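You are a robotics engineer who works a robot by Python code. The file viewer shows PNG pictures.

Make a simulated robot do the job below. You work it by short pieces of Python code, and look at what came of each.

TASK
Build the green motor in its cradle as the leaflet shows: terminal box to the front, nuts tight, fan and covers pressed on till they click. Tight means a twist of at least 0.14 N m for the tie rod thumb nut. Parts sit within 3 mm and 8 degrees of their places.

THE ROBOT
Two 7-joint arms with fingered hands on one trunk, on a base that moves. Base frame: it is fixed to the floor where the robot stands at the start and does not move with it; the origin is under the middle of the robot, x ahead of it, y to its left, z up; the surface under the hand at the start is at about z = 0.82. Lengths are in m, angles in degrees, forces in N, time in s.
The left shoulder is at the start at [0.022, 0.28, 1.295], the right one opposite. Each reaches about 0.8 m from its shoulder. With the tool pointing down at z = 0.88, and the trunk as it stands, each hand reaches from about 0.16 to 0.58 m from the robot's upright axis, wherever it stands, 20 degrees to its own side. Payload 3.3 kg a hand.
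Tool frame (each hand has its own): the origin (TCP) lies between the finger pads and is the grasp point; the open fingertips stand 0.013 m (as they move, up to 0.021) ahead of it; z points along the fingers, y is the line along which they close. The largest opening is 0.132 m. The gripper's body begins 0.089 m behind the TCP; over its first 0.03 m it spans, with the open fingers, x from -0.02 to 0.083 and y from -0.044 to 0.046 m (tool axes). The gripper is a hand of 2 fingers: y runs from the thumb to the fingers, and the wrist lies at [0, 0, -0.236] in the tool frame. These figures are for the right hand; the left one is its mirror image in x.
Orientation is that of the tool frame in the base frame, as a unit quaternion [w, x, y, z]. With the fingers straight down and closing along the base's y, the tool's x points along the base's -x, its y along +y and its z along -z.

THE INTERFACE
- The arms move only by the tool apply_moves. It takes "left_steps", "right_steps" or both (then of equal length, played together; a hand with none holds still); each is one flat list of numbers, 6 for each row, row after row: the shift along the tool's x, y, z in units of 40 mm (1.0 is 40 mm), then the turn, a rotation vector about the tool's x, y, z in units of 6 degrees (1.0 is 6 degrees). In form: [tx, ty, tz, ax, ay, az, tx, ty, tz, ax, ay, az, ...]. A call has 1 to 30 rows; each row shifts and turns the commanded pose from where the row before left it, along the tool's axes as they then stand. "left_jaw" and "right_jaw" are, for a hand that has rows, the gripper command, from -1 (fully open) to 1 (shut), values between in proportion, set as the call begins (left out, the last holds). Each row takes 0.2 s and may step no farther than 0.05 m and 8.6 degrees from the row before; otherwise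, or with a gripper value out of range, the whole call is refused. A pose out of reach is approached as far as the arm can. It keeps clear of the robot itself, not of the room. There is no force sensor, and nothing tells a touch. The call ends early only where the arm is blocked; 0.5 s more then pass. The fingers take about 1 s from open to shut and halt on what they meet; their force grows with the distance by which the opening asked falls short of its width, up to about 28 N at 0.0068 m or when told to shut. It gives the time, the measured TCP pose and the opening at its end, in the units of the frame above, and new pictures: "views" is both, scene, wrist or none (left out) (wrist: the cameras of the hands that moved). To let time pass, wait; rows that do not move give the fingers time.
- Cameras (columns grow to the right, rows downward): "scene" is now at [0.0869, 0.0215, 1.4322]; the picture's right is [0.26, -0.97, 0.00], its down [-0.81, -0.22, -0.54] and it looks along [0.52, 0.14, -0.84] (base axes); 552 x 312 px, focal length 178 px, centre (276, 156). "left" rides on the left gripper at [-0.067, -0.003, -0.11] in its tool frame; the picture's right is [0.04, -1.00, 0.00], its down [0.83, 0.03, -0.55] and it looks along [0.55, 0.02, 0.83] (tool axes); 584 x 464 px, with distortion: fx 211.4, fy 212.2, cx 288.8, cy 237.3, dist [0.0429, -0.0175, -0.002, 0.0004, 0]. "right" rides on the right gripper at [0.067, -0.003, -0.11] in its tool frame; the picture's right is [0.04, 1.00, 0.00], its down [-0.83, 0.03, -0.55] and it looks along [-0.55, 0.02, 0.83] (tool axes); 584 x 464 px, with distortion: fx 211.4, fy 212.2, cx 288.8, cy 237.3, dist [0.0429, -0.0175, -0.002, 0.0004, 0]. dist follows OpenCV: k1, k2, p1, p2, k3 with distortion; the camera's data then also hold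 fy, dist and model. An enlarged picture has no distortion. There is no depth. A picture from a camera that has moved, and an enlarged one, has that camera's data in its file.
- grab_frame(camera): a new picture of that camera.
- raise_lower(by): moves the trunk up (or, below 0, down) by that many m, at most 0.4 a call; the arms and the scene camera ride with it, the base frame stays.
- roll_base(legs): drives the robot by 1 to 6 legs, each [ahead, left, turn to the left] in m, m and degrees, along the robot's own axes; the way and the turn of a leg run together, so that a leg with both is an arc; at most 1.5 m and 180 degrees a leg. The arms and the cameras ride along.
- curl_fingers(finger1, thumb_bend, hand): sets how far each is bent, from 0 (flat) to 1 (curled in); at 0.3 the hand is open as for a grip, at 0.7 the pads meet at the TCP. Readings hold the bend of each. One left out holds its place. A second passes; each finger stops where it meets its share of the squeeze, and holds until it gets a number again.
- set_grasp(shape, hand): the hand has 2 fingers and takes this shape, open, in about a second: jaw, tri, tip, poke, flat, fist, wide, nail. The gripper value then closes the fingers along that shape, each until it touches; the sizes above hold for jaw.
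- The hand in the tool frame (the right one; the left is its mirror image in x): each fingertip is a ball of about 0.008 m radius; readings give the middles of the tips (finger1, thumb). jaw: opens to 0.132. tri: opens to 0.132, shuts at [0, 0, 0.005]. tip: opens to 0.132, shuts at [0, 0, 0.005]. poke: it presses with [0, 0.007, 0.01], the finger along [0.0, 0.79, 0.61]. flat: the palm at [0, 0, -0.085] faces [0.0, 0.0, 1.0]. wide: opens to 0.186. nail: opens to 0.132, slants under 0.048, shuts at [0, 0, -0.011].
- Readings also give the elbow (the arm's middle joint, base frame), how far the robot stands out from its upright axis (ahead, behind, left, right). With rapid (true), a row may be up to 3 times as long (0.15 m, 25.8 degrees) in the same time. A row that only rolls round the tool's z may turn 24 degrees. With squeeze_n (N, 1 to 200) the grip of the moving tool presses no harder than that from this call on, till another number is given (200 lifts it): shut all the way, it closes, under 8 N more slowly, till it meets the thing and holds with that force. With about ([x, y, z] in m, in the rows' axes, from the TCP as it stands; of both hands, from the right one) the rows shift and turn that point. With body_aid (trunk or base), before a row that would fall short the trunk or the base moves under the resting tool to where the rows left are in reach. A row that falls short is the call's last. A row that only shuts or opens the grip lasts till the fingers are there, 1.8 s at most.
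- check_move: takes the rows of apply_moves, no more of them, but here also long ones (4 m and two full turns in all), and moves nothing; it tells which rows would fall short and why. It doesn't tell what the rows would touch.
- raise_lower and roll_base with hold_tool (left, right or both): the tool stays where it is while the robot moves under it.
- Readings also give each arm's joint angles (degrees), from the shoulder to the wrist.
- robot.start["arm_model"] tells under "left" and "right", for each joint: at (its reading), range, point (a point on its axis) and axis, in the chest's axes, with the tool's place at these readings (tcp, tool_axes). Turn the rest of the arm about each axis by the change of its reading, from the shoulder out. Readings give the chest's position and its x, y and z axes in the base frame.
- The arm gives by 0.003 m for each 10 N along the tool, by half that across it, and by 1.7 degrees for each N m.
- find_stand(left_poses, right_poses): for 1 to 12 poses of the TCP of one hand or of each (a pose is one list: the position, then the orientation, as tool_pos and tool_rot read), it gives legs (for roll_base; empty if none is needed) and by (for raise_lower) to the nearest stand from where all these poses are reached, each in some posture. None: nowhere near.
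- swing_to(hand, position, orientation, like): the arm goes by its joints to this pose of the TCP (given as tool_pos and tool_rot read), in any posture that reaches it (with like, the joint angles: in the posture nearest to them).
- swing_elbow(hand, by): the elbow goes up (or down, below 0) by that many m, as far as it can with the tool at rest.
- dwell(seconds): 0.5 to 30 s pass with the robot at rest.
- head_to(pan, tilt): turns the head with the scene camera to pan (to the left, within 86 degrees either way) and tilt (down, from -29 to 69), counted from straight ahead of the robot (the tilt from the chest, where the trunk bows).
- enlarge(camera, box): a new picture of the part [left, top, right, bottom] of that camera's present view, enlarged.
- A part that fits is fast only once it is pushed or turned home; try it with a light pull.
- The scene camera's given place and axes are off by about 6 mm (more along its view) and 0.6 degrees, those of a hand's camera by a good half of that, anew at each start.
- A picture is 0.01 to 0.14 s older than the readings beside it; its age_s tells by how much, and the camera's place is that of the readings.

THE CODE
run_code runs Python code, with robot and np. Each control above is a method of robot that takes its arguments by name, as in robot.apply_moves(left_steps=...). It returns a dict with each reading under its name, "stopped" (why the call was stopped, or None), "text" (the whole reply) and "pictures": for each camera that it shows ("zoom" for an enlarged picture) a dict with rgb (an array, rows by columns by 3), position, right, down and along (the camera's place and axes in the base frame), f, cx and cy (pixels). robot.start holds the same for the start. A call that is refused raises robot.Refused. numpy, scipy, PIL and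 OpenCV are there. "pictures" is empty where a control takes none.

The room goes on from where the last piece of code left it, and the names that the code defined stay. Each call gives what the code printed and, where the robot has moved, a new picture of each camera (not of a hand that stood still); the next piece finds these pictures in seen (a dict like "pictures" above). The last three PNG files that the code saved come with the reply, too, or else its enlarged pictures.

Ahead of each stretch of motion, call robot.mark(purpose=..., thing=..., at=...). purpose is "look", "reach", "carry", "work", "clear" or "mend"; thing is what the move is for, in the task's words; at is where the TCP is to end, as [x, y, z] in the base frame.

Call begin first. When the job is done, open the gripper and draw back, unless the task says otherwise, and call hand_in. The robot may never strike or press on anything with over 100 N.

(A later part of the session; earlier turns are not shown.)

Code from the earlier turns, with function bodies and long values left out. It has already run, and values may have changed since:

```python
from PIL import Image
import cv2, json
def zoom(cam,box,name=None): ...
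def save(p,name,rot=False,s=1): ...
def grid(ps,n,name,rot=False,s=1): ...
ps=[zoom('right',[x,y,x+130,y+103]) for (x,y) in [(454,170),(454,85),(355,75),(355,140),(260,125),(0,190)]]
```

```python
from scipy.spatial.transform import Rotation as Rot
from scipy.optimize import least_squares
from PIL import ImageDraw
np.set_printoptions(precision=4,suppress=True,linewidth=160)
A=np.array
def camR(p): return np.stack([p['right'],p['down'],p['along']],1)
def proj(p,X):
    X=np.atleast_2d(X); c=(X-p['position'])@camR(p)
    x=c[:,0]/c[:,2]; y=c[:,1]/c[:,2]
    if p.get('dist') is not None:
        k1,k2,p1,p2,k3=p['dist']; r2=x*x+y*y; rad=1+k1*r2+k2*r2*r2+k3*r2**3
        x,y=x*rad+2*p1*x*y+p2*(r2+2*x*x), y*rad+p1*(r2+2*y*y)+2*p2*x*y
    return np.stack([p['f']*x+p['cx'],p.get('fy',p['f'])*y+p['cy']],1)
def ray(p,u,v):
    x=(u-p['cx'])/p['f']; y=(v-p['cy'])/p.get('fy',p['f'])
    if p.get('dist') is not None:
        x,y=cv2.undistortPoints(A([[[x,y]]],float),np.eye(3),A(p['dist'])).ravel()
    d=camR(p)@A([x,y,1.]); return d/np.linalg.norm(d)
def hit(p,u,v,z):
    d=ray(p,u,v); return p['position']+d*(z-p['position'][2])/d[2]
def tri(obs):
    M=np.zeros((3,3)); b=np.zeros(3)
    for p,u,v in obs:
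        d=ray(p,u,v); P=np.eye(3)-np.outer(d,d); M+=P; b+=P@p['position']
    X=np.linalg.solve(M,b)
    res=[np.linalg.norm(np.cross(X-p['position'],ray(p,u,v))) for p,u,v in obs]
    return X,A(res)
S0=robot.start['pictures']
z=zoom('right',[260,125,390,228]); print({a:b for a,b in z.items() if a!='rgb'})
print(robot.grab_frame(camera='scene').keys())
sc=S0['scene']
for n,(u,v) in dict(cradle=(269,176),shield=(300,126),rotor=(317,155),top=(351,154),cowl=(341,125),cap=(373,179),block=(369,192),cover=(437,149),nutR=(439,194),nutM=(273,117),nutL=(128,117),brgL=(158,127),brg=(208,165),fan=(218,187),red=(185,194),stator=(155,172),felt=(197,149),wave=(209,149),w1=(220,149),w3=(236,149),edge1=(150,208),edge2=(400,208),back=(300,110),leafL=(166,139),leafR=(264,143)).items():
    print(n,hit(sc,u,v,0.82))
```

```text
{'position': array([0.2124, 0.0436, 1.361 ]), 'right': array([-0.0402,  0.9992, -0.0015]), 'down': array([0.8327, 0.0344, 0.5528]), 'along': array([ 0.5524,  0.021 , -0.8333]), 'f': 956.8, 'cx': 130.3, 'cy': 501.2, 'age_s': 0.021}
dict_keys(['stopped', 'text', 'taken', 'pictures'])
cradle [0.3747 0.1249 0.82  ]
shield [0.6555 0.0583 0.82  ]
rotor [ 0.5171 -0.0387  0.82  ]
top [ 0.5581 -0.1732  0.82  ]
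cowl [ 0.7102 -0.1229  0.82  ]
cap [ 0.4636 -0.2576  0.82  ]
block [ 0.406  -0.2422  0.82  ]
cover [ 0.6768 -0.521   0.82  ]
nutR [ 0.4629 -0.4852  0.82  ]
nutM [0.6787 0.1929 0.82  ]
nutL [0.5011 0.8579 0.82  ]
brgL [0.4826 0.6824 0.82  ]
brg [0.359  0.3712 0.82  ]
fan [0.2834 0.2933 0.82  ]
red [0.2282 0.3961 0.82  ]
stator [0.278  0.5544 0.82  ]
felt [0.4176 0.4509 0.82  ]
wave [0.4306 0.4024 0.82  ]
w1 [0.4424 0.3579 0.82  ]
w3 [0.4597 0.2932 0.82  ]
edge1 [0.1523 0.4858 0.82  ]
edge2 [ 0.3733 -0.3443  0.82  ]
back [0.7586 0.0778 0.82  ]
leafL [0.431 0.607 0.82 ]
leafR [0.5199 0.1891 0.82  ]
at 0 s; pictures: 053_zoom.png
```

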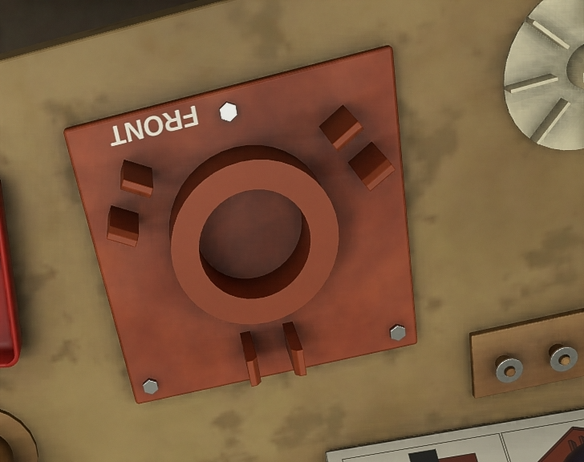

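```python
import pickle,os
SZ={'scene':(552,312),'left':(584,464),'right':(584,464)}
YAW=np.radians(14.9)
RB=Rot.from_euler('z',YAW).as_matrix()
def B(u,v,z): return RB@A([u,v,z])
def toB(X): return np.asarray(X)@RB
state=dict(robot.start)
def tiles(cam,region=None,k=5):
    W,H=SZ[cam]; w=W/k; h=H/k
    if region is None: region=[0,0,W,H]
    l,t,r,b=region
    nx=max(1,int(np.ceil((r-l-w)/(w*0.85)))+1); ny=max(1,int(np.ceil((b-t-h)/(h*0.85)))+1)
    out=[]
    for y in np.linspace(t,max(t,b-h),ny):
        for x in np.linspace(l,max(l,r-w),nx):
            x0=min(x,W-w); y0=min(y,H-h)
            out.append(zoom(cam,[int(x0),int(y0),int(x0+w),int(y0+h)]))
    return out
import time
t=time.time()
T0={'scene':tiles('scene',[90,85,470,215],6),'right':tiles('right',[40,80,584,320],5),'left':tiles('left',[10,0,584,260],5)}
print({k:len(v) for k,v in T0.items()},time.time()-t)
def ortho(ps,c,half,z,res=0.0005,R=RB):
    if isinstance(ps,dict): ps=[ps]
    hu,hv=(half,half) if np.isscalar(half) else half
    us=c[0]+hu-np.arange(int(2*hu/res))*res; vs=c[1]+hv-np.arange(int(2*hv/res))*res
    U,V=np.meshgrid(us,vs,indexing='ij')
    X=np.stack([U.ravel(),V.ravel(),np.full(U.size,z)],1)@R.T
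    out=np.zeros(U.shape+(3,),np.uint8); best=np.full(U.shape,-1.)
    for p in ps:
        uv=proj(p,X).astype(np.float32).reshape(U.shape+(2,))
        front=((X-p['position'])@p['along']>0.01).reshape(U.shape)
        h,w=p['rgb'].shape[:2]
        m=np.minimum(np.minimum(uv[...,0],w-1-uv[...,0]),np.minimum(uv[...,1],h-1-uv[...,1]))
        m=np.where(front,m,-2)
        sel=(m>best)&(m>=0)
        if not sel.any(): continue
        im=cv2.remap(p['rgb'],uv[...,0]-0.5,uv[...,1]-0.5,cv2.INTER_CUBIC,borderMode=cv2.BORDER_REPLICATE)
        out[sel]=im[sel]; best[sel]=m[sel]
    return out
def gridlines(im,c,half,res,step=0.05):
    hu,hv=(half,half) if np.isscalar(half) else half
    im=im.copy(); ov=im.copy()
    for u in np.arange(np.ceil((c[0]-hu)/step),(c[0]+hu)/step)*step:
        r=int(round((c[0]+hu-u)/res)); cv2.line(ov,(0,r),(im.shape[1],r),(0,255,255),1); cv2.putText(im,'%.3f'%u,(0,r-2),0,0.4,(255,255,0),1); cv2.putText(ov,'%.3f'%u,(0,r-2),0,0.4,(255,255,0),1)
    for v in np.arange(np.ceil((c[1]-hv)/step),(c[1]+hv)/step)*step:
        q=int(round((c[1]+hv-v)/res)); cv2.line(ov,(q,0),(q,im.shape[0]),(0,255,255),1); cv2.putText(im,'%.3f'%v,(q+1,12),0,0.4,(255,255,0),1); cv2.putText(ov,'%.3f'%v,(q+1,12),0,0.4,(255,255,0),1)
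    return cv2.addWeighted(im,0.7,ov,0.3,0)
for k,n in zip(T0,'abc'):
    c=(0.51,0.05); h=(0.27,0.8)
    save(gridlines(ortho(T0[k],c,h,0.82,0.0009),c,h,0.0009,0.1),n+'.png')
```

```text
{'scene': 15, 'right': 18, 'left': 24} 54.51162004470825
at 0 s; pictures: a.png, b.png, c.png
```

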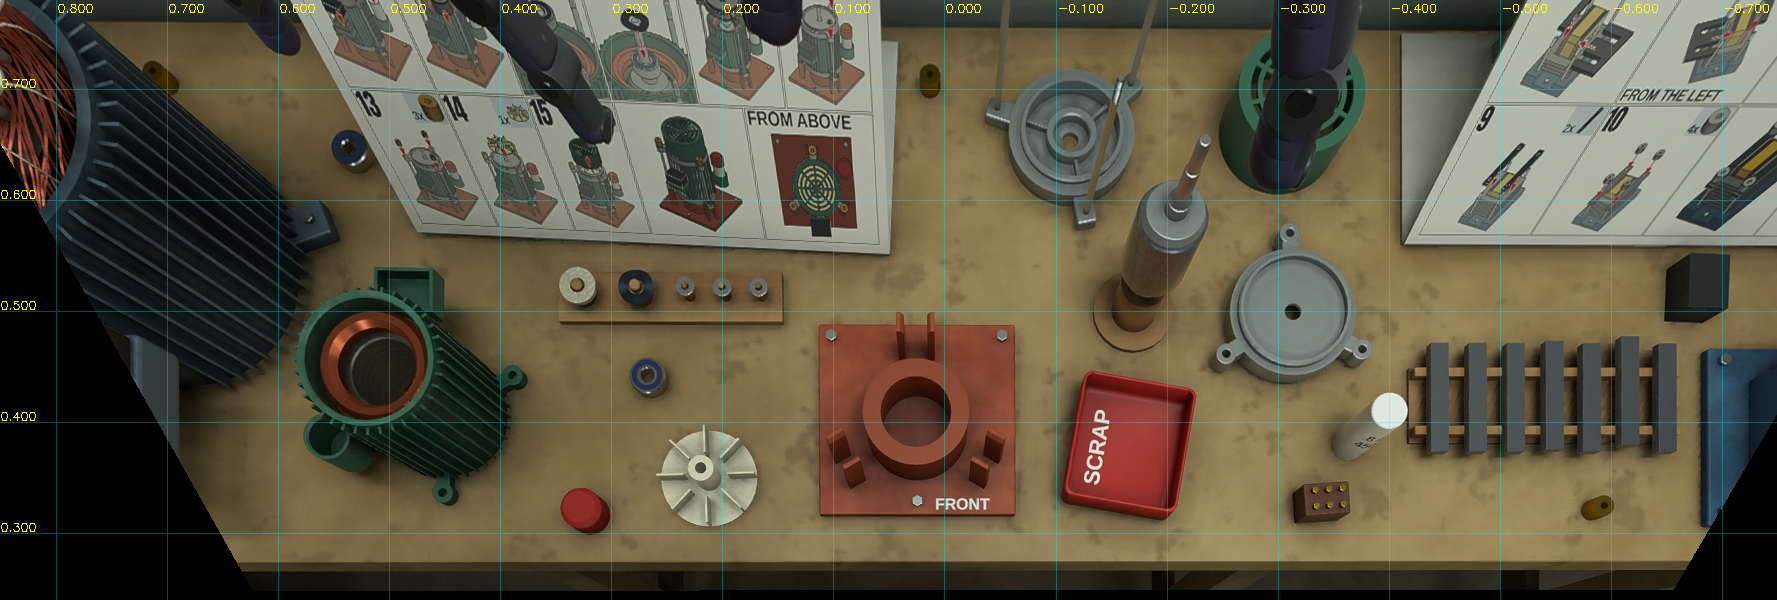

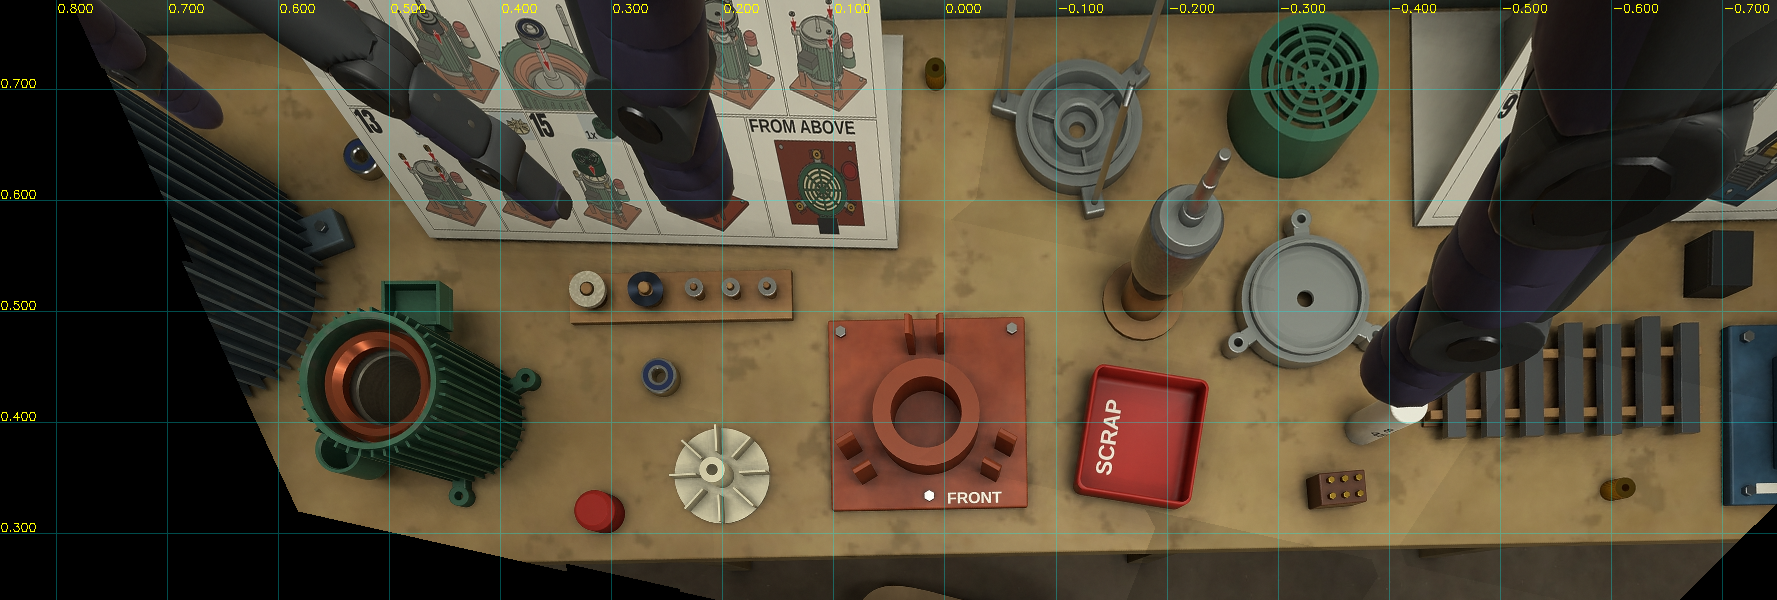

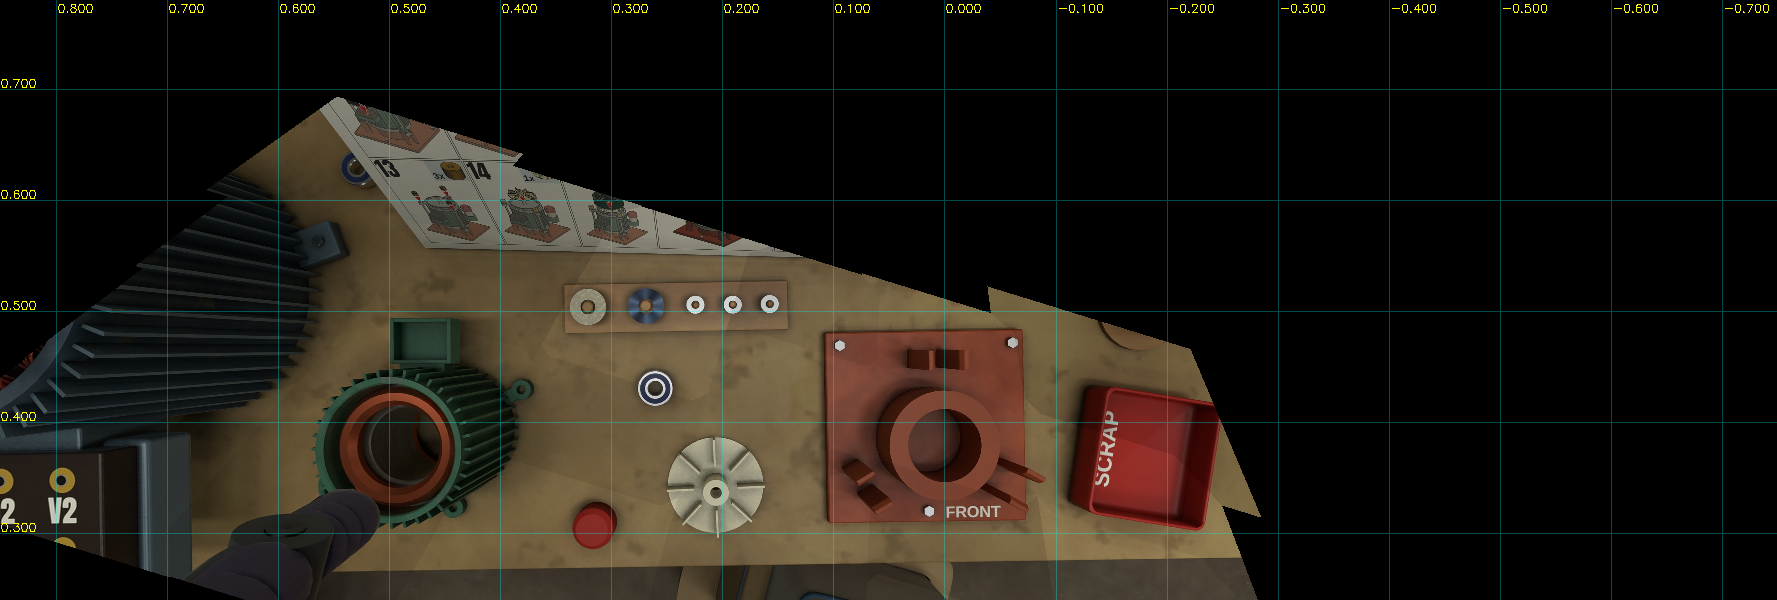

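```python
def down(yaw): return Rot.from_euler('z',yaw,degrees=True).as_matrix()@np.diag([-1,1,-1.])
def downB(yaw): return RB@down(yaw)
def quat(R): x,y,z,w=Rot.from_matrix(R).as_quat(); return [w,x,y,z]
def mat(q): return Rot.from_quat([q[1],q[2],q[3],q[0]]).as_matrix()
def P7(X,R): return [float(a) for a in list(X)+quat(R)]
for n,h,pos,yaw in [('shield','right',(0.655,-0.115,0.84),0),('cowl','right',(0.665,-0.31,0.85),0),('nutM','right',(0.705,0.008,0.83),0),('nutM','left',(0.705,0.008,0.83),0),('cover','right',(0.53,-0.69,0.83),0),('brgL','left',(0.635,0.52,0.83),90),('nutL','left',(0.705,0.69,0.83),90),('stator','left',(0.39,0.455,0.9),90)]:
    r=robot.find_stand(**{h+'_poses':[P7(B(*pos),downB(yaw))]})
    print(n,h,r['text'].replace('\n',' | '))
ps=[zoom('right',[180,0,400,170]),zoom('left',[280,150,584,400])]
grid(ps,2,'a.png')
ps=[zoom('scene',[0,156,276,312]),zoom('scene',[276,156,552,312])]
grid(ps,2,'b.png',s=1.4)
```

```text
shield right legs: [[0.15, 0.15, 0.0], [0.0, 0.0, 15.0]] | by: -0.2
cowl right legs: [[0.15, 0.0, 0.0], [0.0, 0.0, 30.0]] | by: -0.2
nutM right legs: [[0.15, 0.15, 0.0], [0.0, 0.0, 30.0]] | by: -0.2
nutM left legs: [[0.15, -0.075, 0.0], [0.0, 0.0, -15.0]] | by: -0.1
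cover right legs: [[0.15, -0.15, 0.0], [0.0, 0.0, 15.0]] | by: -0.2
brgL left legs: [[0.075, 0.15, 0.0]] | by: -0.2
nutL left legs: [[0.15, 0.225, 0.0], [0.0, 0.0, -15.0]] | by: -0.2
stator left legs: [] | by: 0.0
at 0 s; pictures: scene, a.png, b.png
```

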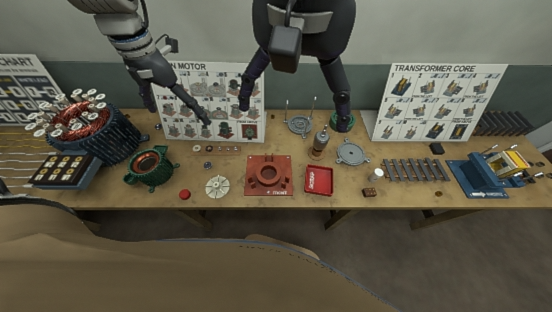

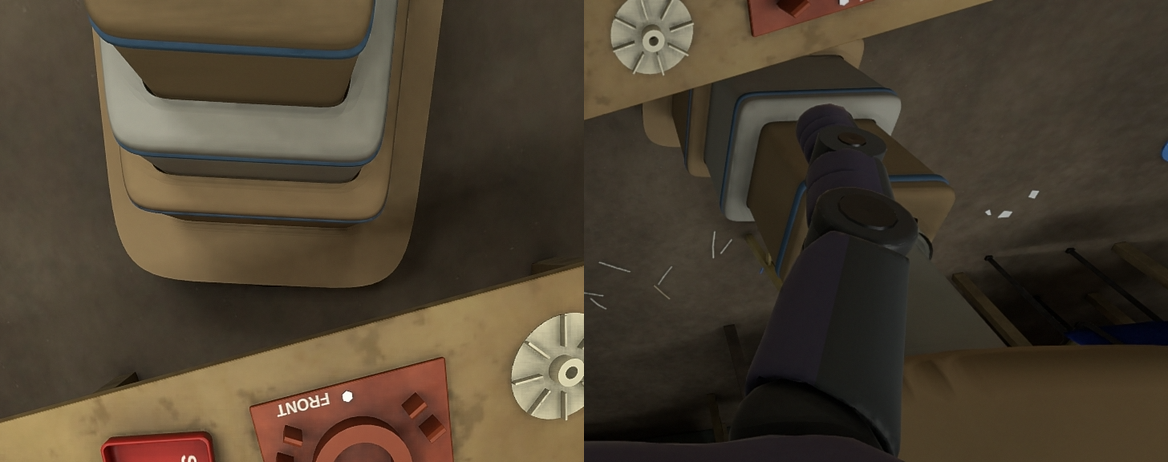

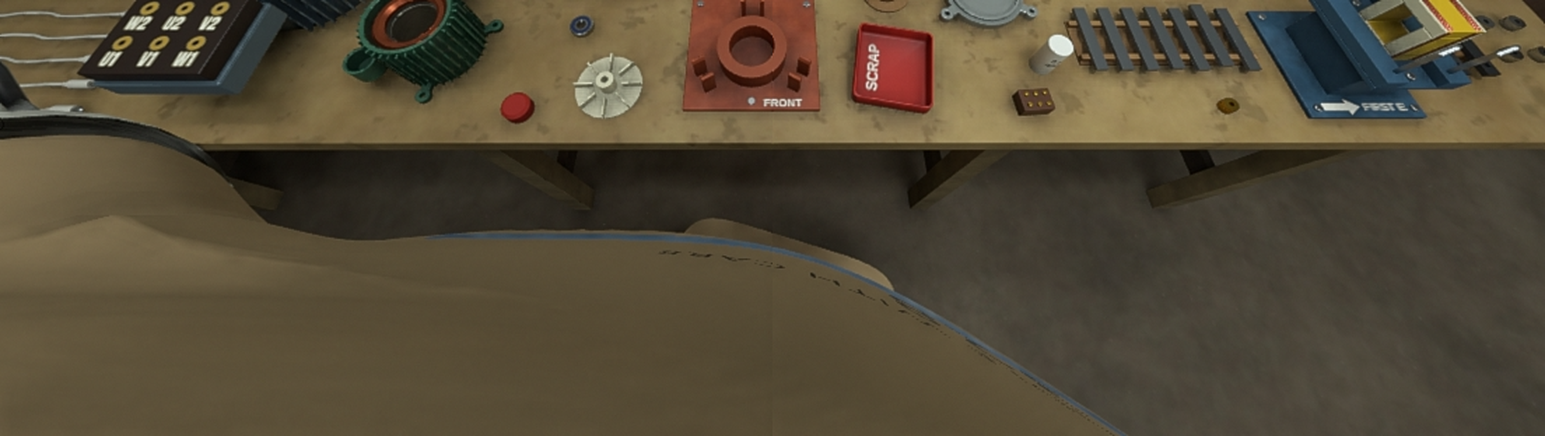

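```python
pl,pr=ps
for n,(p,u,v) in dict(footL1=(pl,590/1.4,208/1.4),footL1top=(pl,495/1.4,150/1.4),footL2=(pl,280/1.4,208/1.4),footR1=(pr,912/1.4-552,208/1.4),footR2=(pr,1152/1.4-552,208/1.4)).items():
    print(n,toB(hit(p,u,v,0.0)))
pb=zoom('right',[180,0,400,170]); pL=zoom('left',[280,150,584,400])
for z in (0.1,0.2,0.3): print(z,hit(pb,128,268,z),hit(pb,398,277,z),hit(pb,250,284,z), hit(pr,(700/1.4),0,z)[:0],hit(pl,700/1.4,220/1.4,z))
print('col corner (white)',tri([(pb,378,150),(pL,740-584,97)]))
print('col corner (white R)',tri([(pb,120,140),(pL,898-584,97)]))
print('col corner (upper)',tri([(pb,368,48),(pL,805-584,183)]))
print('base corner',tri([(pb,398,277),(pL,645-584,100)]), tri([(pb,128,268),(pL,858-584,42)]))
save(pb,'a.png'); save(pL,'b.png')
ps2=[zoom('scene',[x,195,x+92,247]) for x in (150,310)]
grid(ps2,2,'c.png')
```

```text
footL1 [0.3487 0.488  0.    ]
footL1top [0.5041 0.79   0.    ]
footL2 [0.3487 1.3203 0.    ]
footR1 [ 0.3487 -0.3776  0.    ]
footR2 [ 0.3486 -1.0235  0.    ]
0.1 [ 0.2518 -0.2587  0.1   ] [0.2457 0.2489 0.1   ] [ 0.2683 -0.0302  0.1   ] [] [0.2471 0.2486 0.1   ]
0.2 [ 0.2487 -0.2347  0.2   ] [0.2431 0.2326 0.2   ] [ 0.2638 -0.0243  0.2   ] [] [0.2351 0.2316 0.2   ]
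0.3 [ 0.2455 -0.2107  0.3   ] [0.2404 0.2163 0.3   ] [ 0.2594 -0.0185  0.3   ] [] [0.2231 0.2145 0.3   ]
col corner (white) (array([0.1269, 0.1259, 0.6525]), array([0.0022, 0.0022]))
col corner (white R) (array([ 0.1297, -0.1139,  0.6749]), array([0.0049, 0.0049]))
col corner (upper) (array([0.0973, 0.0923, 0.8428]), array([0.0039, 0.0039]))
base corner (array([0.196 , 0.2183, 0.7199]), array([0.0771, 0.0771])) (array([ 0.2081, -0.1166,  0.5738]), array([0.0399, 0.0399]))
at 0 s; pictures: a.png, b.png, c.png
```

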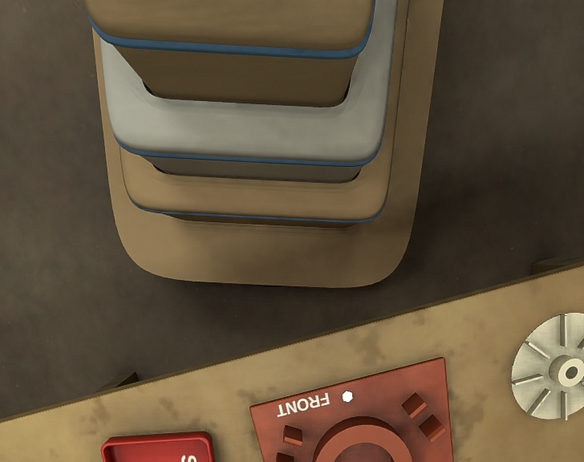

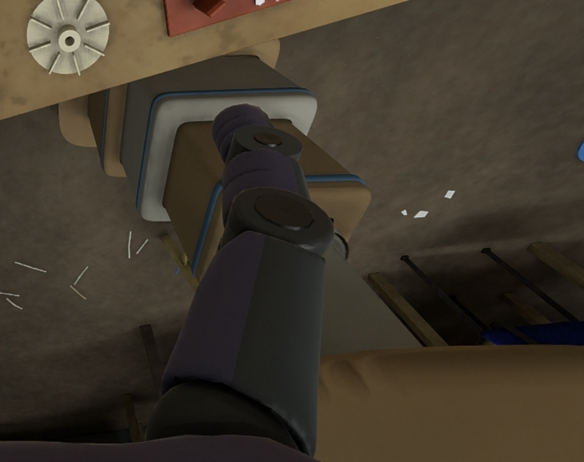

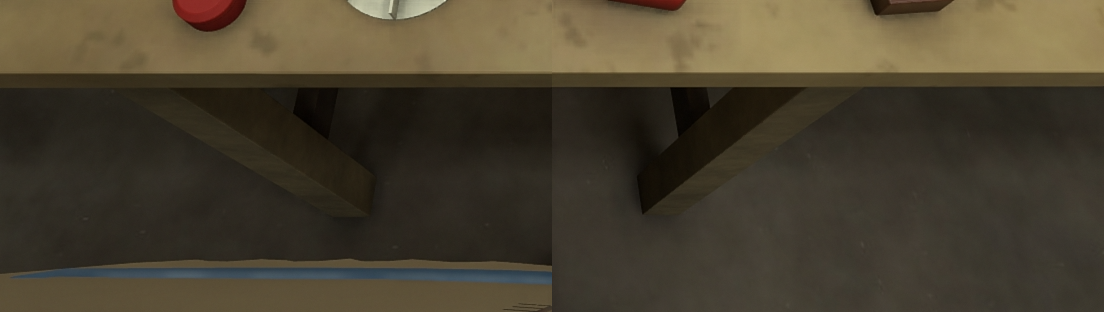

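```python
AM=robot.start['arm_model']
def rod(a,t):
    K=A([[0,-a[2],a[1]],[a[2],0,-a[0]],[-a[1],a[0],0]]); return np.eye(3)+np.sin(t)*K+(1-np.cos(t))*K@K
_M={h:dict(at=A(m['at']),rg=A(m['range']),pt=A(m['point']),ax=A(m['axis'])/np.linalg.norm(m['axis'],axis=1)[:,None],tcp=A(m['tcp']),R=Rot.from_matrix(A(m['tool_axes']).T).as_matrix()) for h,m in AM.items()}
def fk(h,q):
    m=_M[h]; R=np.eye(3); t=np.zeros(3); pts=[];axs=[]
    for i in range(7):
        pts.append(R@m['pt'][i]+t); axs.append(R@m['ax'][i])
        Ri=rod(m['ax'][i],np.radians(q[i]-m['at'][i])); t=R@(m['pt'][i]-Ri@m['pt'][i])+t; R=R@Ri
    return R@m['tcp']+t,R@m['R'],A(pts),A(axs)
def ik(h,X,R,q0,it=60):
    m=_M[h]; q=A(q0,float); lo,hi=m['rg'][:,0]+2,m['rg'][:,1]-2; mid=(lo+hi)/2
    for k in range(it):
        x,r,pts,axs=fk(h,q)
        e=np.r_[X-x,0.25*Rot.from_matrix(R@r.T).as_rotvec()]
        if np.linalg.norm(e)<2e-4 and k>3: break
        J=np.r_[np.cross(axs,x-pts).T,0.25*axs.T]
        free=np.ones(7)
        for _ in range(2):
            Jf=J*free; dq=Jf.T@np.linalg.solve(Jf@Jf.T+1e-4*np.eye(6),e)
            qn=q+np.degrees(dq); free=np.where(((qn<lo)&(dq<0)&(q<=lo+.5))|((qn>hi)&(dq>0)&(q>=hi-.5)),0,free)
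        s=min(1,0.35/max(np.abs(dq).max(),1e-9)); q=np.clip(q+np.degrees(dq*s),lo,hi)
    return q,np.linalg.norm(e)
def chest_at(u0,v0,hd,dz):
    Rc=RB@Rot.from_euler('z',hd,degrees=True).as_matrix()
    return B(u0,v0,1.2951+dz)+Rc@A([0.005,0.002,0]),Rc@Rot.from_euler('y',0.57,degrees=True).as_matrix()
def reach(h,stand,pos,yaw,seeds=None):
    c,Rc=chest_at(*stand); X=Rc.T@(B(*pos)-c); R=Rc.T@downB(yaw)
    best=None
    for s in (seeds or [[40,40,0,70,0,30,0],[40,40,0,70,0,-30,0],[100,40,-60,70,0,30,90],[40,60,60,70,0,30,-90],list(_M[h]['at'])]):
        q,e=ik(h,X,R,s)
        if best is None or e<best[1]-1e-4: best=(q,e)
    return best
for h in ('left','right'):
    x,r,pts,axs=fk(h,np.zeros(7)); print(h,x,'\n',r,'\n',pts,'\n',axs)
items=[('shield','right',(0.655,-0.115,0.835)),('cowl','right',(0.665,-0.31,0.85)),('cover','right',(0.53,-0.69,0.835)),('nutM','right',(0.705,0.008,0.835)),('brgL','left',(0.635,0.52,0.835)),('cradleR','right',(0.395,0.015,0.87)),('cradleL','left',(0.395,0.015,0.87)),('hiL','left',(0.395,0.015,1.1)),('hiR','right',(0.395,0.015,1.08))]
for st in [(0.11,0.02,0,-0.12),(0.11,0.02,0,-0.2)]:
    print(st)
    for n,h,pos in items:
        q,e=reach(h,st,pos,0 if h=='right' else 180); print(' ',n,np.round(q),round(e,4))
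```

```text
left [ 0.0186  0.2795 -0.7947] 
 [[-0.0001  1.      0.0028]
 [ 1.      0.0001  0.0019]
 [ 0.0019  0.0028 -1.    ]] 
 [[ 0.0165  0.2117  0.0013]
 [ 0.0165  0.2778  0.0015]
 [ 0.0168  0.278  -0.0858]
 [ 0.0456  0.2784 -0.2895]
 [ 0.0178  0.2788 -0.4876]
 [ 0.0179  0.2789 -0.5584]
 [ 0.0181  0.2791 -0.6134]] 
 [[ 0.     -1.     -0.0019]
 [ 1.      0.      0.0027]
 [-0.0027 -0.002   1.    ]
 [ 0.0001 -1.     -0.0019]
 [ 1.      0.      0.0027]
 [-0.0001 -1.     -0.0019]
 [-0.0028 -0.0019  1.    ]]
right [ 0.0186 -0.2812 -0.796 ] 
 [[-0.      1.      0.0028]
 [ 1.      0.      0.002 ]
 [ 0.002   0.0028 -1.    ]] 
 [[ 0.0165 -0.2166  0.0005]
 [ 0.0165 -0.2827  0.0003]
 [ 0.0167 -0.2825 -0.087 ]
 [ 0.0456 -0.2821 -0.2908]
 [ 0.0178 -0.2817 -0.4889]
 [ 0.018  -0.2815 -0.5597]
 [ 0.0181 -0.2815 -0.6147]] 
 [[ 0.     -1.     -0.0019]
 [-1.      0.     -0.0027]
 [ 0.0027  0.002  -1.    ]
 [-0.0001 -1.     -0.002 ]
 [-1.      0.0001 -0.0028]
 [-0.     -1.     -0.002 ]
 [ 0.0028  0.002  -1.    ]]
(0.11, 0.02, 0, -0.12)
  shield [  74.  -19.   -2.   10.   33.  -84. -103.] 0.0001
  cowl [  61.    5.    2.   42.    2. -102.  -97.] 0.0
  cover [  58.   45.   24.   24.   -0.  -91. -137.] 0.0388
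  nutM [ 66. -21.  -5.  27. -14. -92. -52.] 0.0748
  brgL [ 73.  25.   6.  11. -19. -85. -97.] 0.0002
  cradleR [ 107.  -12. -109.   99.  -66.   13.  111.] 0.0
  cradleL [ 108.  -13. -109.   97.  -65.   14.  111.] 0.0001
  hiL [ 153.  -10. -115.   92.  -44.   59.  115.] 0.0
  hiR [ 145.   -8. -107.   94.  -57.   52.  109.] 0.0
(0.11, 0.02, 0, -0.2)
  shield [  67.  -14.   -9.   41.    7. -109.  -80.] 0.0001
  cowl [  70.    5.  -11.   41.   32. -113. -121.] 0.0002
  cover [  83.   49.    7.    5.   -1.  -89. -136.] 0.0274
  nutM [ 75. -21.  -2.  24. -18. -98. -48.] 0.0687
  brgL [-64. 145.  26.  56. -50.  40.  28.] 0.0388
  cradleR [ 128.  -11. -112.  103.  -52.   30.  117.] 0.0001
  cradleL [ 129.  -13. -112.  101.  -51.   30.  117.] 0.0001
  hiL [ 161.  -14. -118.   77.  -51.   77.  102.] 0.0001
  hiR [ 159.  -11. -116.   84.  -50.   71.  105.] 0.0
at 0 s; pictures: none, as the robot has not moved
```

```python
from scipy.sparse import lil_matrix
VIEWS=[]
sift=cv2.SIFT_create(nfeatures=6000,contrastThreshold=0.012,edgeThreshold=8)
clahe=cv2.createCLAHE(2.0,(8,8))
def add_view(cam,ps,name,tcp=None,c=None,half=None,res=0.0005,use=True):
    p=ps[0]
    if c is None:
        g=toB(p['position']); hgt=g[2]-0.82
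        lo=A([max(0.27,g[0]-1.4*hgt),max(-0.8,g[1]-1.4*hgt)]); hi=A([min(0.77,g[0]+1.4*hgt),min(0.8,g[1]+1.4*hgt)])
        c=(lo+hi)/2; half=(hi-lo)/2
    im=ortho(ps,c,tuple(half),0.82,res)
    g=cv2.cvtColor(im,cv2.COLOR_RGB2GRAY); mask=cv2.erode((im.sum(2)>0).astype(np.uint8),np.ones((15,15)))
    g=clahe.apply(cv2.GaussianBlur(g,(0,0),0.8))
    kp,de=sift.detectAndCompute(g,mask)
    xy=A([k.pt for k in kp])-0.25
    X=np.stack([c[0]+half[0]-xy[:,1]*res,c[1]+half[1]-xy[:,0]*res,np.full(len(xy),0.82)],1)@RB.T
    d=(X-p['position']); d/=np.linalg.norm(d,axis=1)[:,None]
    de=np.sqrt(de/de.sum(1,keepdims=True)).astype(np.float32)
    v=dict(cam=cam,name=name,ps=ps,pos=p['position'].copy(),R=Rot.from_matrix(camR(p)).as_matrix(),d=d@np.linalg.inv(camR(p)).T,de=de,size=A([k.size for k in kp])*res,ang=A([k.angle for k in kp]),X=X,im=im)
    VIEWS.append(v); return v
CAL={c:np.zeros(6) for c in SZ}
def vpose(v,cal=None,nz=None):
    cal=CAL[v['cam']] if cal is None else cal
    nz=v.get('nz',np.zeros(6)) if nz is None else nz
    return v['pos']+v['R']@cal[:3]+nz[:3], Rot.from_rotvec(nz[3:]).as_matrix()@v['R']@Rot.from_rotvec(cal[3:]).as_matrix()
def raypair(o1,d1,o2,d2):
    n=np.cross(d1,d2); nn=np.linalg.norm(n,axis=1); w=o2-o1
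    dist=(n@w)/nn
    t1=np.einsum('ij,ij->i',np.cross(np.broadcast_to(w,d2.shape),d2),n)/nn**2
    t2=np.einsum('ij,ij->i',np.cross(np.broadcast_to(w,d1.shape),d1),n)/nn**2
    return dist,(o1+d1*t1[:,None]+o2+d2*t2[:,None])/2,t1,t2
bf=cv2.BFMatcher()
def match(a,b,tol=0.015):
    oa,Ra=vpose(a); ob,Rb=vpose(b)
    ms=bf.knnMatch(a['de'],b['de'],k=2)
    ij=A([(m.queryIdx,m.trainIdx) for m,n in ms if m.distance<0.8*n.distance])
    if len(ij)==0: return ij
    dist,X,t1,t2=raypair(oa,a['d'][ij[:,0]]@Ra.T,ob,b['d'][ij[:,1]]@Rb.T)
    da=(a['ang'][ij[:,0]]-b['ang'][ij[:,1]]+180)%360-180
    sr=np.log(a['size'][ij[:,0]]/b['size'][ij[:,1]])
    ok=(abs(dist)<tol)&(X[:,2]>0.79)&(X[:,2]<1.0)&(abs(da)<20)&(abs(sr)<0.4)&(a['size'][ij[:,0]]<0.02)
    return ij[ok]
for k in T0: add_view(k,T0[k],'start_'+k,c=(0.51,0.05),half=(0.25,0.78))
for i in range(3):
    print(len(VIEWS[i]['d']))
    for j in range(i): print(i,j,len(match(VIEWS[i],VIEWS[j])))
```

```text
5937
5907
1 0 459
2950
2 0 136
2 1 148
at 0 s; pictures: none, as the robot has not moved
```

```python
MATCH={}
CAMS=['scene','left','right']
SIG={'scene':A([.005,.005,.008]+[np.radians(.5)]*3),'left':A([.003,.003,.004]+[np.radians(.35)]*3),'right':A([.003,.003,.004]+[np.radians(.35)]*3)}
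NZ=A([.0005]*3+[np.radians(.1)]*3)
Z0=0.82
EXTRA=[]
def tracks(views,tol):
    par={}
    def f(x):
        while par.setdefault(x,x)!=x: par[x]=par[par[x]]; x=par[x]
        return x
    for i,a in enumerate(views):
        for j,b in enumerate(views[:i]):
            k=(a['name'],b['name'])
            if k not in MATCH: MATCH[k]=match(a,b)
            ij=MATCH[k]
            if len(ij)<6: continue
            oa,Ra=vpose(a); ob,Rb=vpose(b)
            dist,X,_,_=raypair(oa,a['d'][ij[:,0]]@Ra.T,ob,b['d'][ij[:,1]]@Rb.T)
            for p,q in ij[abs(dist)<tol]: par[f((i,p))]=f((j,q))
    T={}
    for x in list(par): T.setdefault(f(x),[]).append(x)
    return [t for t in T.values() if len({a for a,b in t})==len(t)>1]
def ba(views=None,tols=(0.015,0.003,0.0015),verbose=True,fixcal=False):
    global Z0,BAX
    views=VIEWS if views is None else views
    n=len(views)
    for it,tol in enumerate(tols):
        T=tracks(views,tol)
        vi=A([a for t in T for a,b in t]); ti=A([k for k,t in enumerate(T) for _ in t]); D=A([views[a]['d'][b] for t in T for a,b in t]); D=D/np.linalg.norm(D,axis=1)[:,None]
        def solve(x):
            O=[];Rs=[]
            for i,v in enumerate(views):
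                c=CAMS.index(v['cam']); o,R=vpose(v,x[6*c:6*c+6]*SIG[v['cam']],x[19+6*i:25+6*i]*v.get('sig',NZ)); O.append(o);Rs.append(R)
            O=A(O)[vi]; d=np.einsum('nij,nj->ni',A(Rs)[vi],D)
            P=np.eye(3)-d[:,:,None]*d[:,None,:]
            M=np.zeros((len(T),3,3)); b=np.zeros((len(T),3)); np.add.at(M,ti,P); np.add.at(b,ti,np.einsum('nij,nj->ni',P,O))
            X=np.linalg.solve(M+1e-9*np.eye(3),b[...,None])[...,0]
            w=X[ti]-O; dist=np.linalg.norm(w,axis=1)
            return X,np.cross(w,d)/dist[:,None],dist,M
        x0=np.r_[np.concatenate([CAL[c]/SIG[c] for c in CAMS]),(Z0-0.82)/0.01,np.concatenate([v.get('nz',np.zeros(6))/v.get('sig',NZ) for v in views])]
        X,r,dist,M=solve(x0); sg=0.00015/dist+0.0004
        sz=np.sqrt(np.linalg.inv(M+1e-9*np.eye(3))[:,2,2])*0.0004+0.0002
        pl=np.zeros(len(T),bool)
        if it>0 or len(tols)==1:
            c=np.abs(X[:,2]-Z0)<0.012; Xa=np.c_[X[:,:2]-[.4,0],np.ones(len(X))]
            pp=least_squares(lambda p:(Xa[c]@p-X[c,2])/sz[c],[0,0,np.percentile(X[c,2],30)],loss='cauchy').x
            pl=(np.abs(Xa@pp-X[:,2])<2.5*sz)&(sz<0.0015)
        def res(x):
            X,r,dist,_=solve(x); e=r/sg[:,None]; s=np.linalg.norm(e,axis=1,keepdims=True)+1e-9; k=1.5 if tol<0.01 else 4
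            e=e*k*np.sqrt(np.log1p((s/k)**2))/s
            ez=(X[pl,2]-0.82-x[18]*0.01)/sz[pl]; ez=np.sign(ez)*1.5*np.sqrt(np.log1p((ez/1.5)**2))
            ex=[f({c:x[6*i:6*i+6]*SIG[c] for i,c in enumerate(CAMS)},0.82+x[18]*0.01) for f in EXTRA]
            return np.r_[0.5*e.ravel(),0.5*ez,x,np.concatenate(ex) if ex else []]
        s=least_squares(res,x0,max_nfev=25); x=s.x
        for i,c in enumerate(CAMS): CAL[c]=x[6*i:6*i+6]*SIG[c]
        Z0=0.82+x[18]*0.01
        for i,v in enumerate(views): v['nz']=x[19+6*i:25+6*i]*v.get('sig',NZ)
    X,r,dist,_=solve(x); BAX=(X,pl,T)
    sd=np.sqrt(np.diag(np.linalg.inv(s.jac.T@s.jac)))
    if verbose:
        print('tracks',len(T),'plane',pl.sum(),'med res mm',np.median(np.linalg.norm(r,axis=1)*dist)*1e3,'Z0 %.4f +- %.4f'%(Z0,sd[18]*0.01))
        U=A([1e3]*3+[57.3]*3)
        for i,c in enumerate(CAMS): print(c,np.round(CAL[c]*U,2),'+-',np.round(sd[6*i:6*i+6]*SIG[c]*U,2))
        for i,v in enumerate(views): print('  ',v['name'],(vi==i).sum(),np.round(v['nz']*U,2))
def fix(p,cam,nz=None):
    v=dict(cam=cam,pos=p['position'],R=Rot.from_matrix(camR(p)).as_matrix())
    o,R=vpose(v,nz=nz); q=dict(p); q.update(position=o,right=R[:,0],down=R[:,1],along=R[:,2]); return q
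def V(name):
    v=[v for v in VIEWS if v['name']==name][0]; return [fix(p,v['cam'],v.get('nz')) for p in v['ps']]
ba()
X,pl,T=BAX; print(np.histogram(X[:,2],np.arange(0.80,0.88,0.002)))
```

```text
tracks 602 plane 68 med res mm 0.06583905488090194 Z0 0.8207 +- 0.0049
scene [ 3.53 -1.94  1.01 -0.07 -0.24 -0.61] +- [2.41 2.55 3.71 0.22 0.18 0.21]
left [ 1.26 -1.81 -1.87 -0.05 -0.52 -0.32] +- [2.59 2.49 2.5  0.21 0.18 0.2 ]
right [ 2.52 -2.53 -2.56  0.34  0.32  0.37] +- [2.29 2.2  2.79 0.21 0.17 0.2 ]
   start_scene 537 [ 0.03 -0.03  0.01 -0.01  0.    0.03]
   start_right 549 [-0.08  0.07 -0.01  0.04  0.03 -0.01]
   start_left 197 [ 0.06 -0.04 -0.    0.05  0.   -0.  ]
(array([ 0,  0,  0,  0,  0,  0,  0,  1, 14, 19, 44,  8, 22, 25,  8,  7,  9, 10,  3,  2,  7,  6,  5,  5,  7,  5, 10, 13, 11,  8,  9,  6, 11,  5, 13, 15, 10, 12,
        8]), array([0.8  , 0.802, 0.804, 0.806, 0.808, 0.81 , 0.812, 0.814, 0.816, 0.818, 0.82 , 0.822, 0.824, 0.826, 0.828, 0.83 , 0.832, 0.834, 0.836, 0.838, 0.84 ,
       0.842, 0.844, 0.846, 0.848, 0.85 , 0.852, 0.854, 0.856, 0.858, 0.86 , 0.862, 0.864, 0.866, 0.868, 0.87 , 0.872, 0.874, 0.876, 0.878]))
at 0 s; pictures: none, as the robot has not moved
```

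```python
def best_tile(ps,X):
    def m(p):
        if (X-p['position'])@p['along']<=0: return -1e9
        u,v=proj(p,X)[0]; h,w=p['rgb'].shape[:2]; return min(u,w-u,v,h-v)
    return max(ps,key=m)
def vcam(ps,X,half,n=600,up=None):
    """virtual camera looking straight at X; half = half width in m at X"""
    if isinstance(ps,dict): ps=[ps]
    o=ps[0]['position']; al=X-o; dist=np.linalg.norm(al); al=al/dist
    up=(A([0,0,1.])+0.3*RB[:,0]) if up is None else up
    r=np.cross(al,up); r/=np.linalg.norm(r); dn=np.cross(al,r); f=n/2/half*dist
    uu,vv=np.meshgrid(np.arange(n)+.5,np.arange(n)+.5)
    P=o+(al+((uu-n/2)/f).ravel()[:,None]*r+((vv-n/2)/f).ravel()[:,None]*dn)
    out=np.zeros((n,n,3),np.uint8); best=np.full((n,n),-1.)
    for p in ps:
        uv=proj(p,P).astype(np.float32).reshape(n,n,2); h,w=p['rgb'].shape[:2]
        m=np.minimum(np.minimum(uv[...,0],w-uv[...,0]),np.minimum(uv[...,1],h-uv[...,1]))
        m=np.where(((P-o)@p['along']>0).reshape(n,n),m,-2); m=np.where(m>=0,np.minimum(m,20)*p['f']+m,-2)
        sel=(m>best)&(m>=0)
        if not sel.any(): continue
        im=cv2.remap(p['rgb'],uv[...,0]-.5,uv[...,1]-.5,cv2.INTER_CUBIC,borderMode=cv2.BORDER_REPLICATE); out[sel]=im[sel]; best[sel]=m[sel]
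    return dict(rgb=out,position=o,right=r,down=dn,along=al,f=f,cx=n/2,cy=n/2)
def ticks(p,step=50,gamma=0.75):
    im=(255*(p['rgb']/255.)**gamma).astype(np.uint8); h,w=im.shape[:2]
    for x in range(0,w,step):
        for y in range(0,h,step): cv2.circle(im,(x,y),1,(0,255,255),-1)
    for x in range(0,w,100): cv2.putText(im,str(x),(x+2,10),0,0.35,(255,255,0),1)
    for y in range(100,h,100): cv2.putText(im,str(y),(2,y-2),0,0.35,(255,255,0),1)
    return im
VN=['start_scene','start_right','start_left']
W={}
def views(key,pos,half,names,n=600):
    W[key]=[vcam(V(k),B(*pos),half,n) for k in names]; return [ticks(p) for p in W[key]]
grid(views('sh',(0.65,-0.115,0.88),0.11,VN[:2])+views('ro',(0.5,-0.175,0.9),0.09,VN[:2]),2,'a.png')
grid(views('cr',(0.395,0.015,0.85),0.1,VN)+views('st',(0.39,0.455,0.87),0.11,VN),3,'b.png')
```

```text
at 0 s; pictures: a.png, b.png
```

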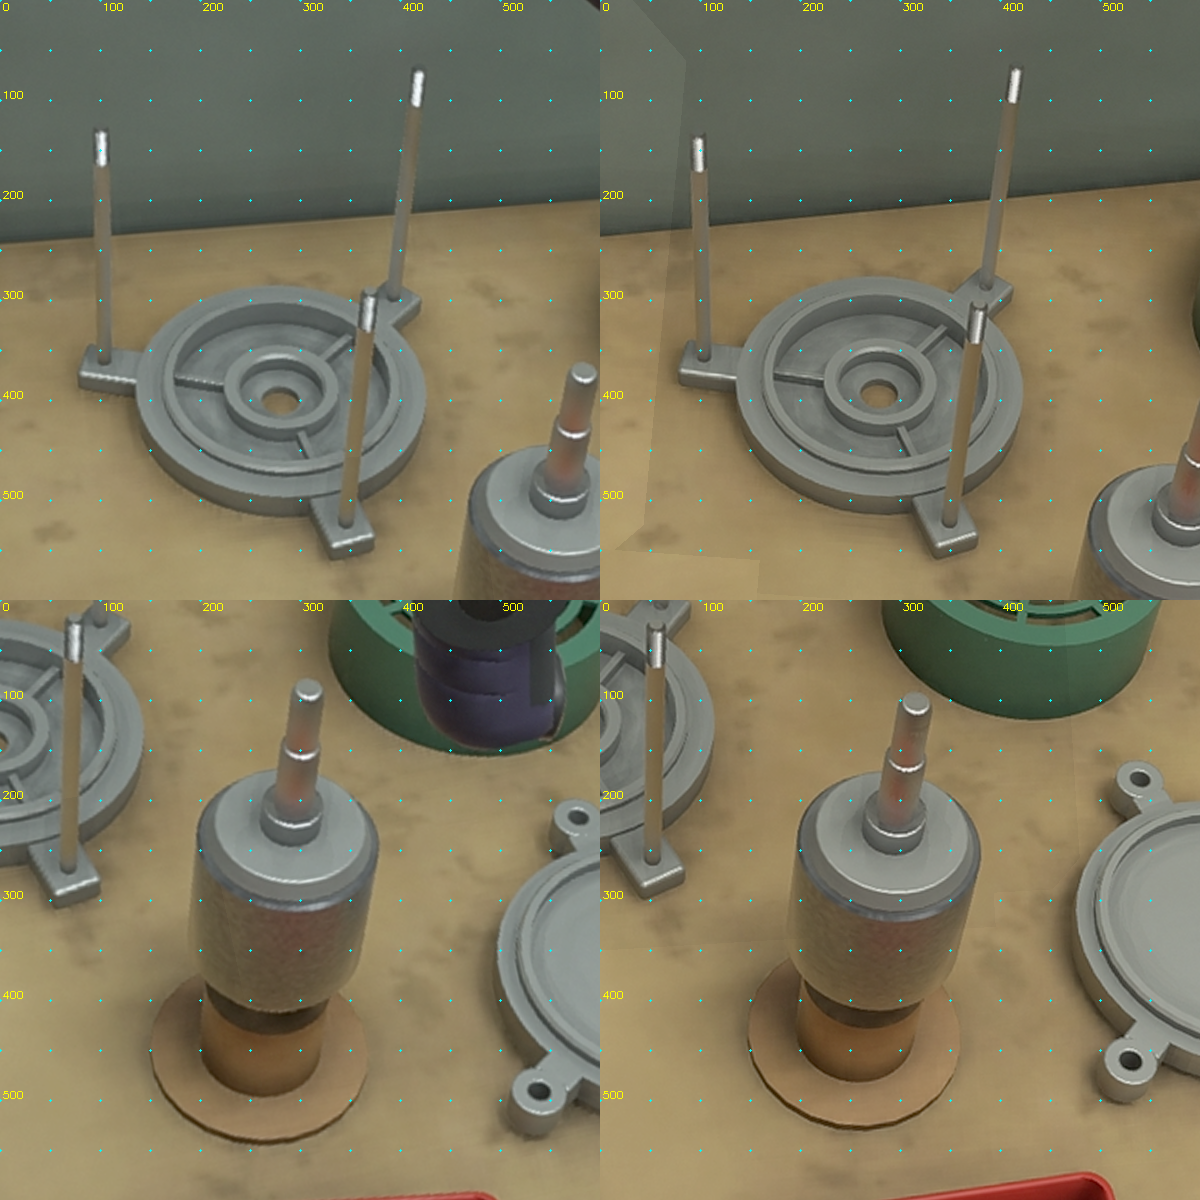

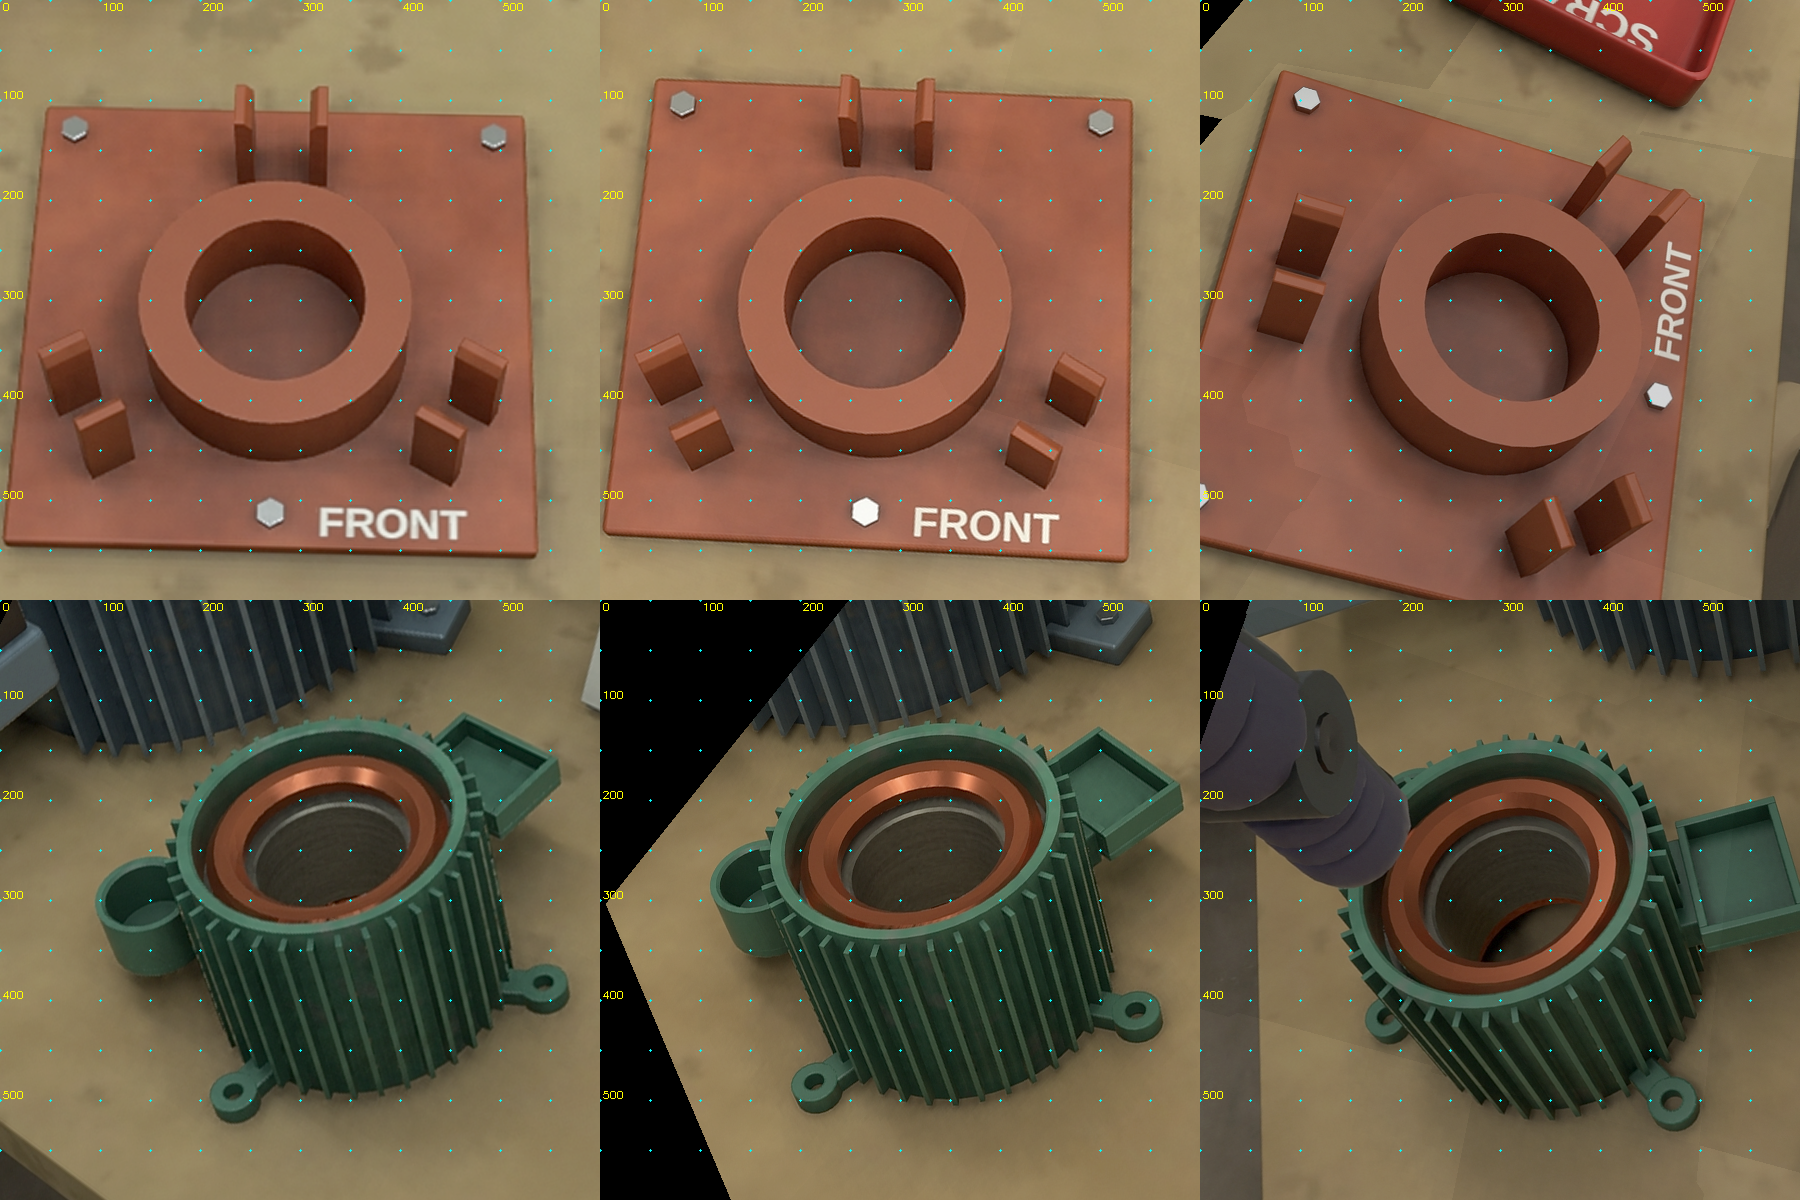

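```python
def T3(key,*px,label=''):
    obs=[(W[key][i],u%600,v%600) for i,(u,v) in enumerate([p if p else (-1,-1) for p in px]) if u>=0]
    X,r=tri(obs); print(label,toB(X),np.round(r*1e3,2)); return toB(X)
T3('sh',(101,131),(698,136),label='rod tip L'); T3('sh',(419,69),(1016,67),label='rod tip R'); T3('sh',(369,295),(979,306),label='rod tip F')
T3('sh',(104,360),(703,357),label='rod foot L');T3('sh',(394,297),(988,286),label='rod foot R');T3('sh',(346,524),(950,521),label='rod foot F')
T3('sh',(280,388),(880,382),label='boss top')
T3('ro',(309,688),(916,703),label='rotor tip')
T3('cr',(75,128),(683,103),(1703-500,494),label='bolt BL');T3('cr',(493,136),(1101,122),(1307,99),label='bolt BR');T3('cr',(270,512),(865,511),(1659,395),label='bolt F')
T3('cr',(275,299),(875,302),(1511,317),label='ring top')
T3('cr',(451,486),(1046,488),None,label='fork foot');T3('cr',(467,427),(1062,446),None,label='fork top')
T3('st',(543,989),(1136,1010),(1672,1101),label='lug1');T3('st',(234,1092),(814,1083),None,label='lug2')
T3('st',(323,825),(922,831),(1500,873),label='top')
T3('st',(465,713),(1099,729),(1775,798),label='box corner');T3('st',(560,762),(1183,789),None,label='box corner2')
T3('st',(152,897),(762,877),None,label='cup')
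```

```text
rod tip L [ 0.6817 -0.0459  0.9397] [0.04 0.04]
rod tip R [ 0.7007 -0.1638  0.9437] [0.12 0.12]
rod tip F [ 0.5898 -0.1263  0.9398] [0.29 0.29]
rod foot L [ 0.6747 -0.0442  0.8308] [0.15 0.15]
rod foot R [ 0.6962 -0.1624  0.8322] [0.15 0.15]
rod foot F [ 0.5901 -0.1258  0.8225] [0.22 0.22]
boss top [ 0.653  -0.1101  0.8306] [0.22 0.22]
rotor tip [ 0.5029 -0.1704  0.9883] [0.12 0.12]
bolt BL [0.4703 0.0995 0.8339] [0.18 0.59 0.62]
bolt BR [ 0.4751 -0.0511  0.8286] [0.16 0.24 0.19]
bolt F [0.3275 0.0222 0.8291] [0.13 0.07 0.17]
ring top [0.3916 0.023  0.8564] [0.14 0.15 0.1 ]
fork foot [ 0.3401 -0.0372  0.8258] [0.23 0.23]
fork top [ 0.3452 -0.0399  0.8626] [0. 0.]
lug1 [0.4335 0.3819 0.8275] [1.15 1.23 0.11]
lug2 [0.3283 0.44   0.8315] [0.11 0.11]
top [0.4    0.4402 0.9088] [1.17 0.77 0.61]
box corner [0.4941 0.4648 0.8751] [0.25 0.3  0.12]
box corner2 [0.4958 0.4188 0.8714] [0.22 0.22]
cup [0.3586 0.503  0.872 ] [0.63 0.63]
at 0 s; pictures: none, as the robot has not moved
```

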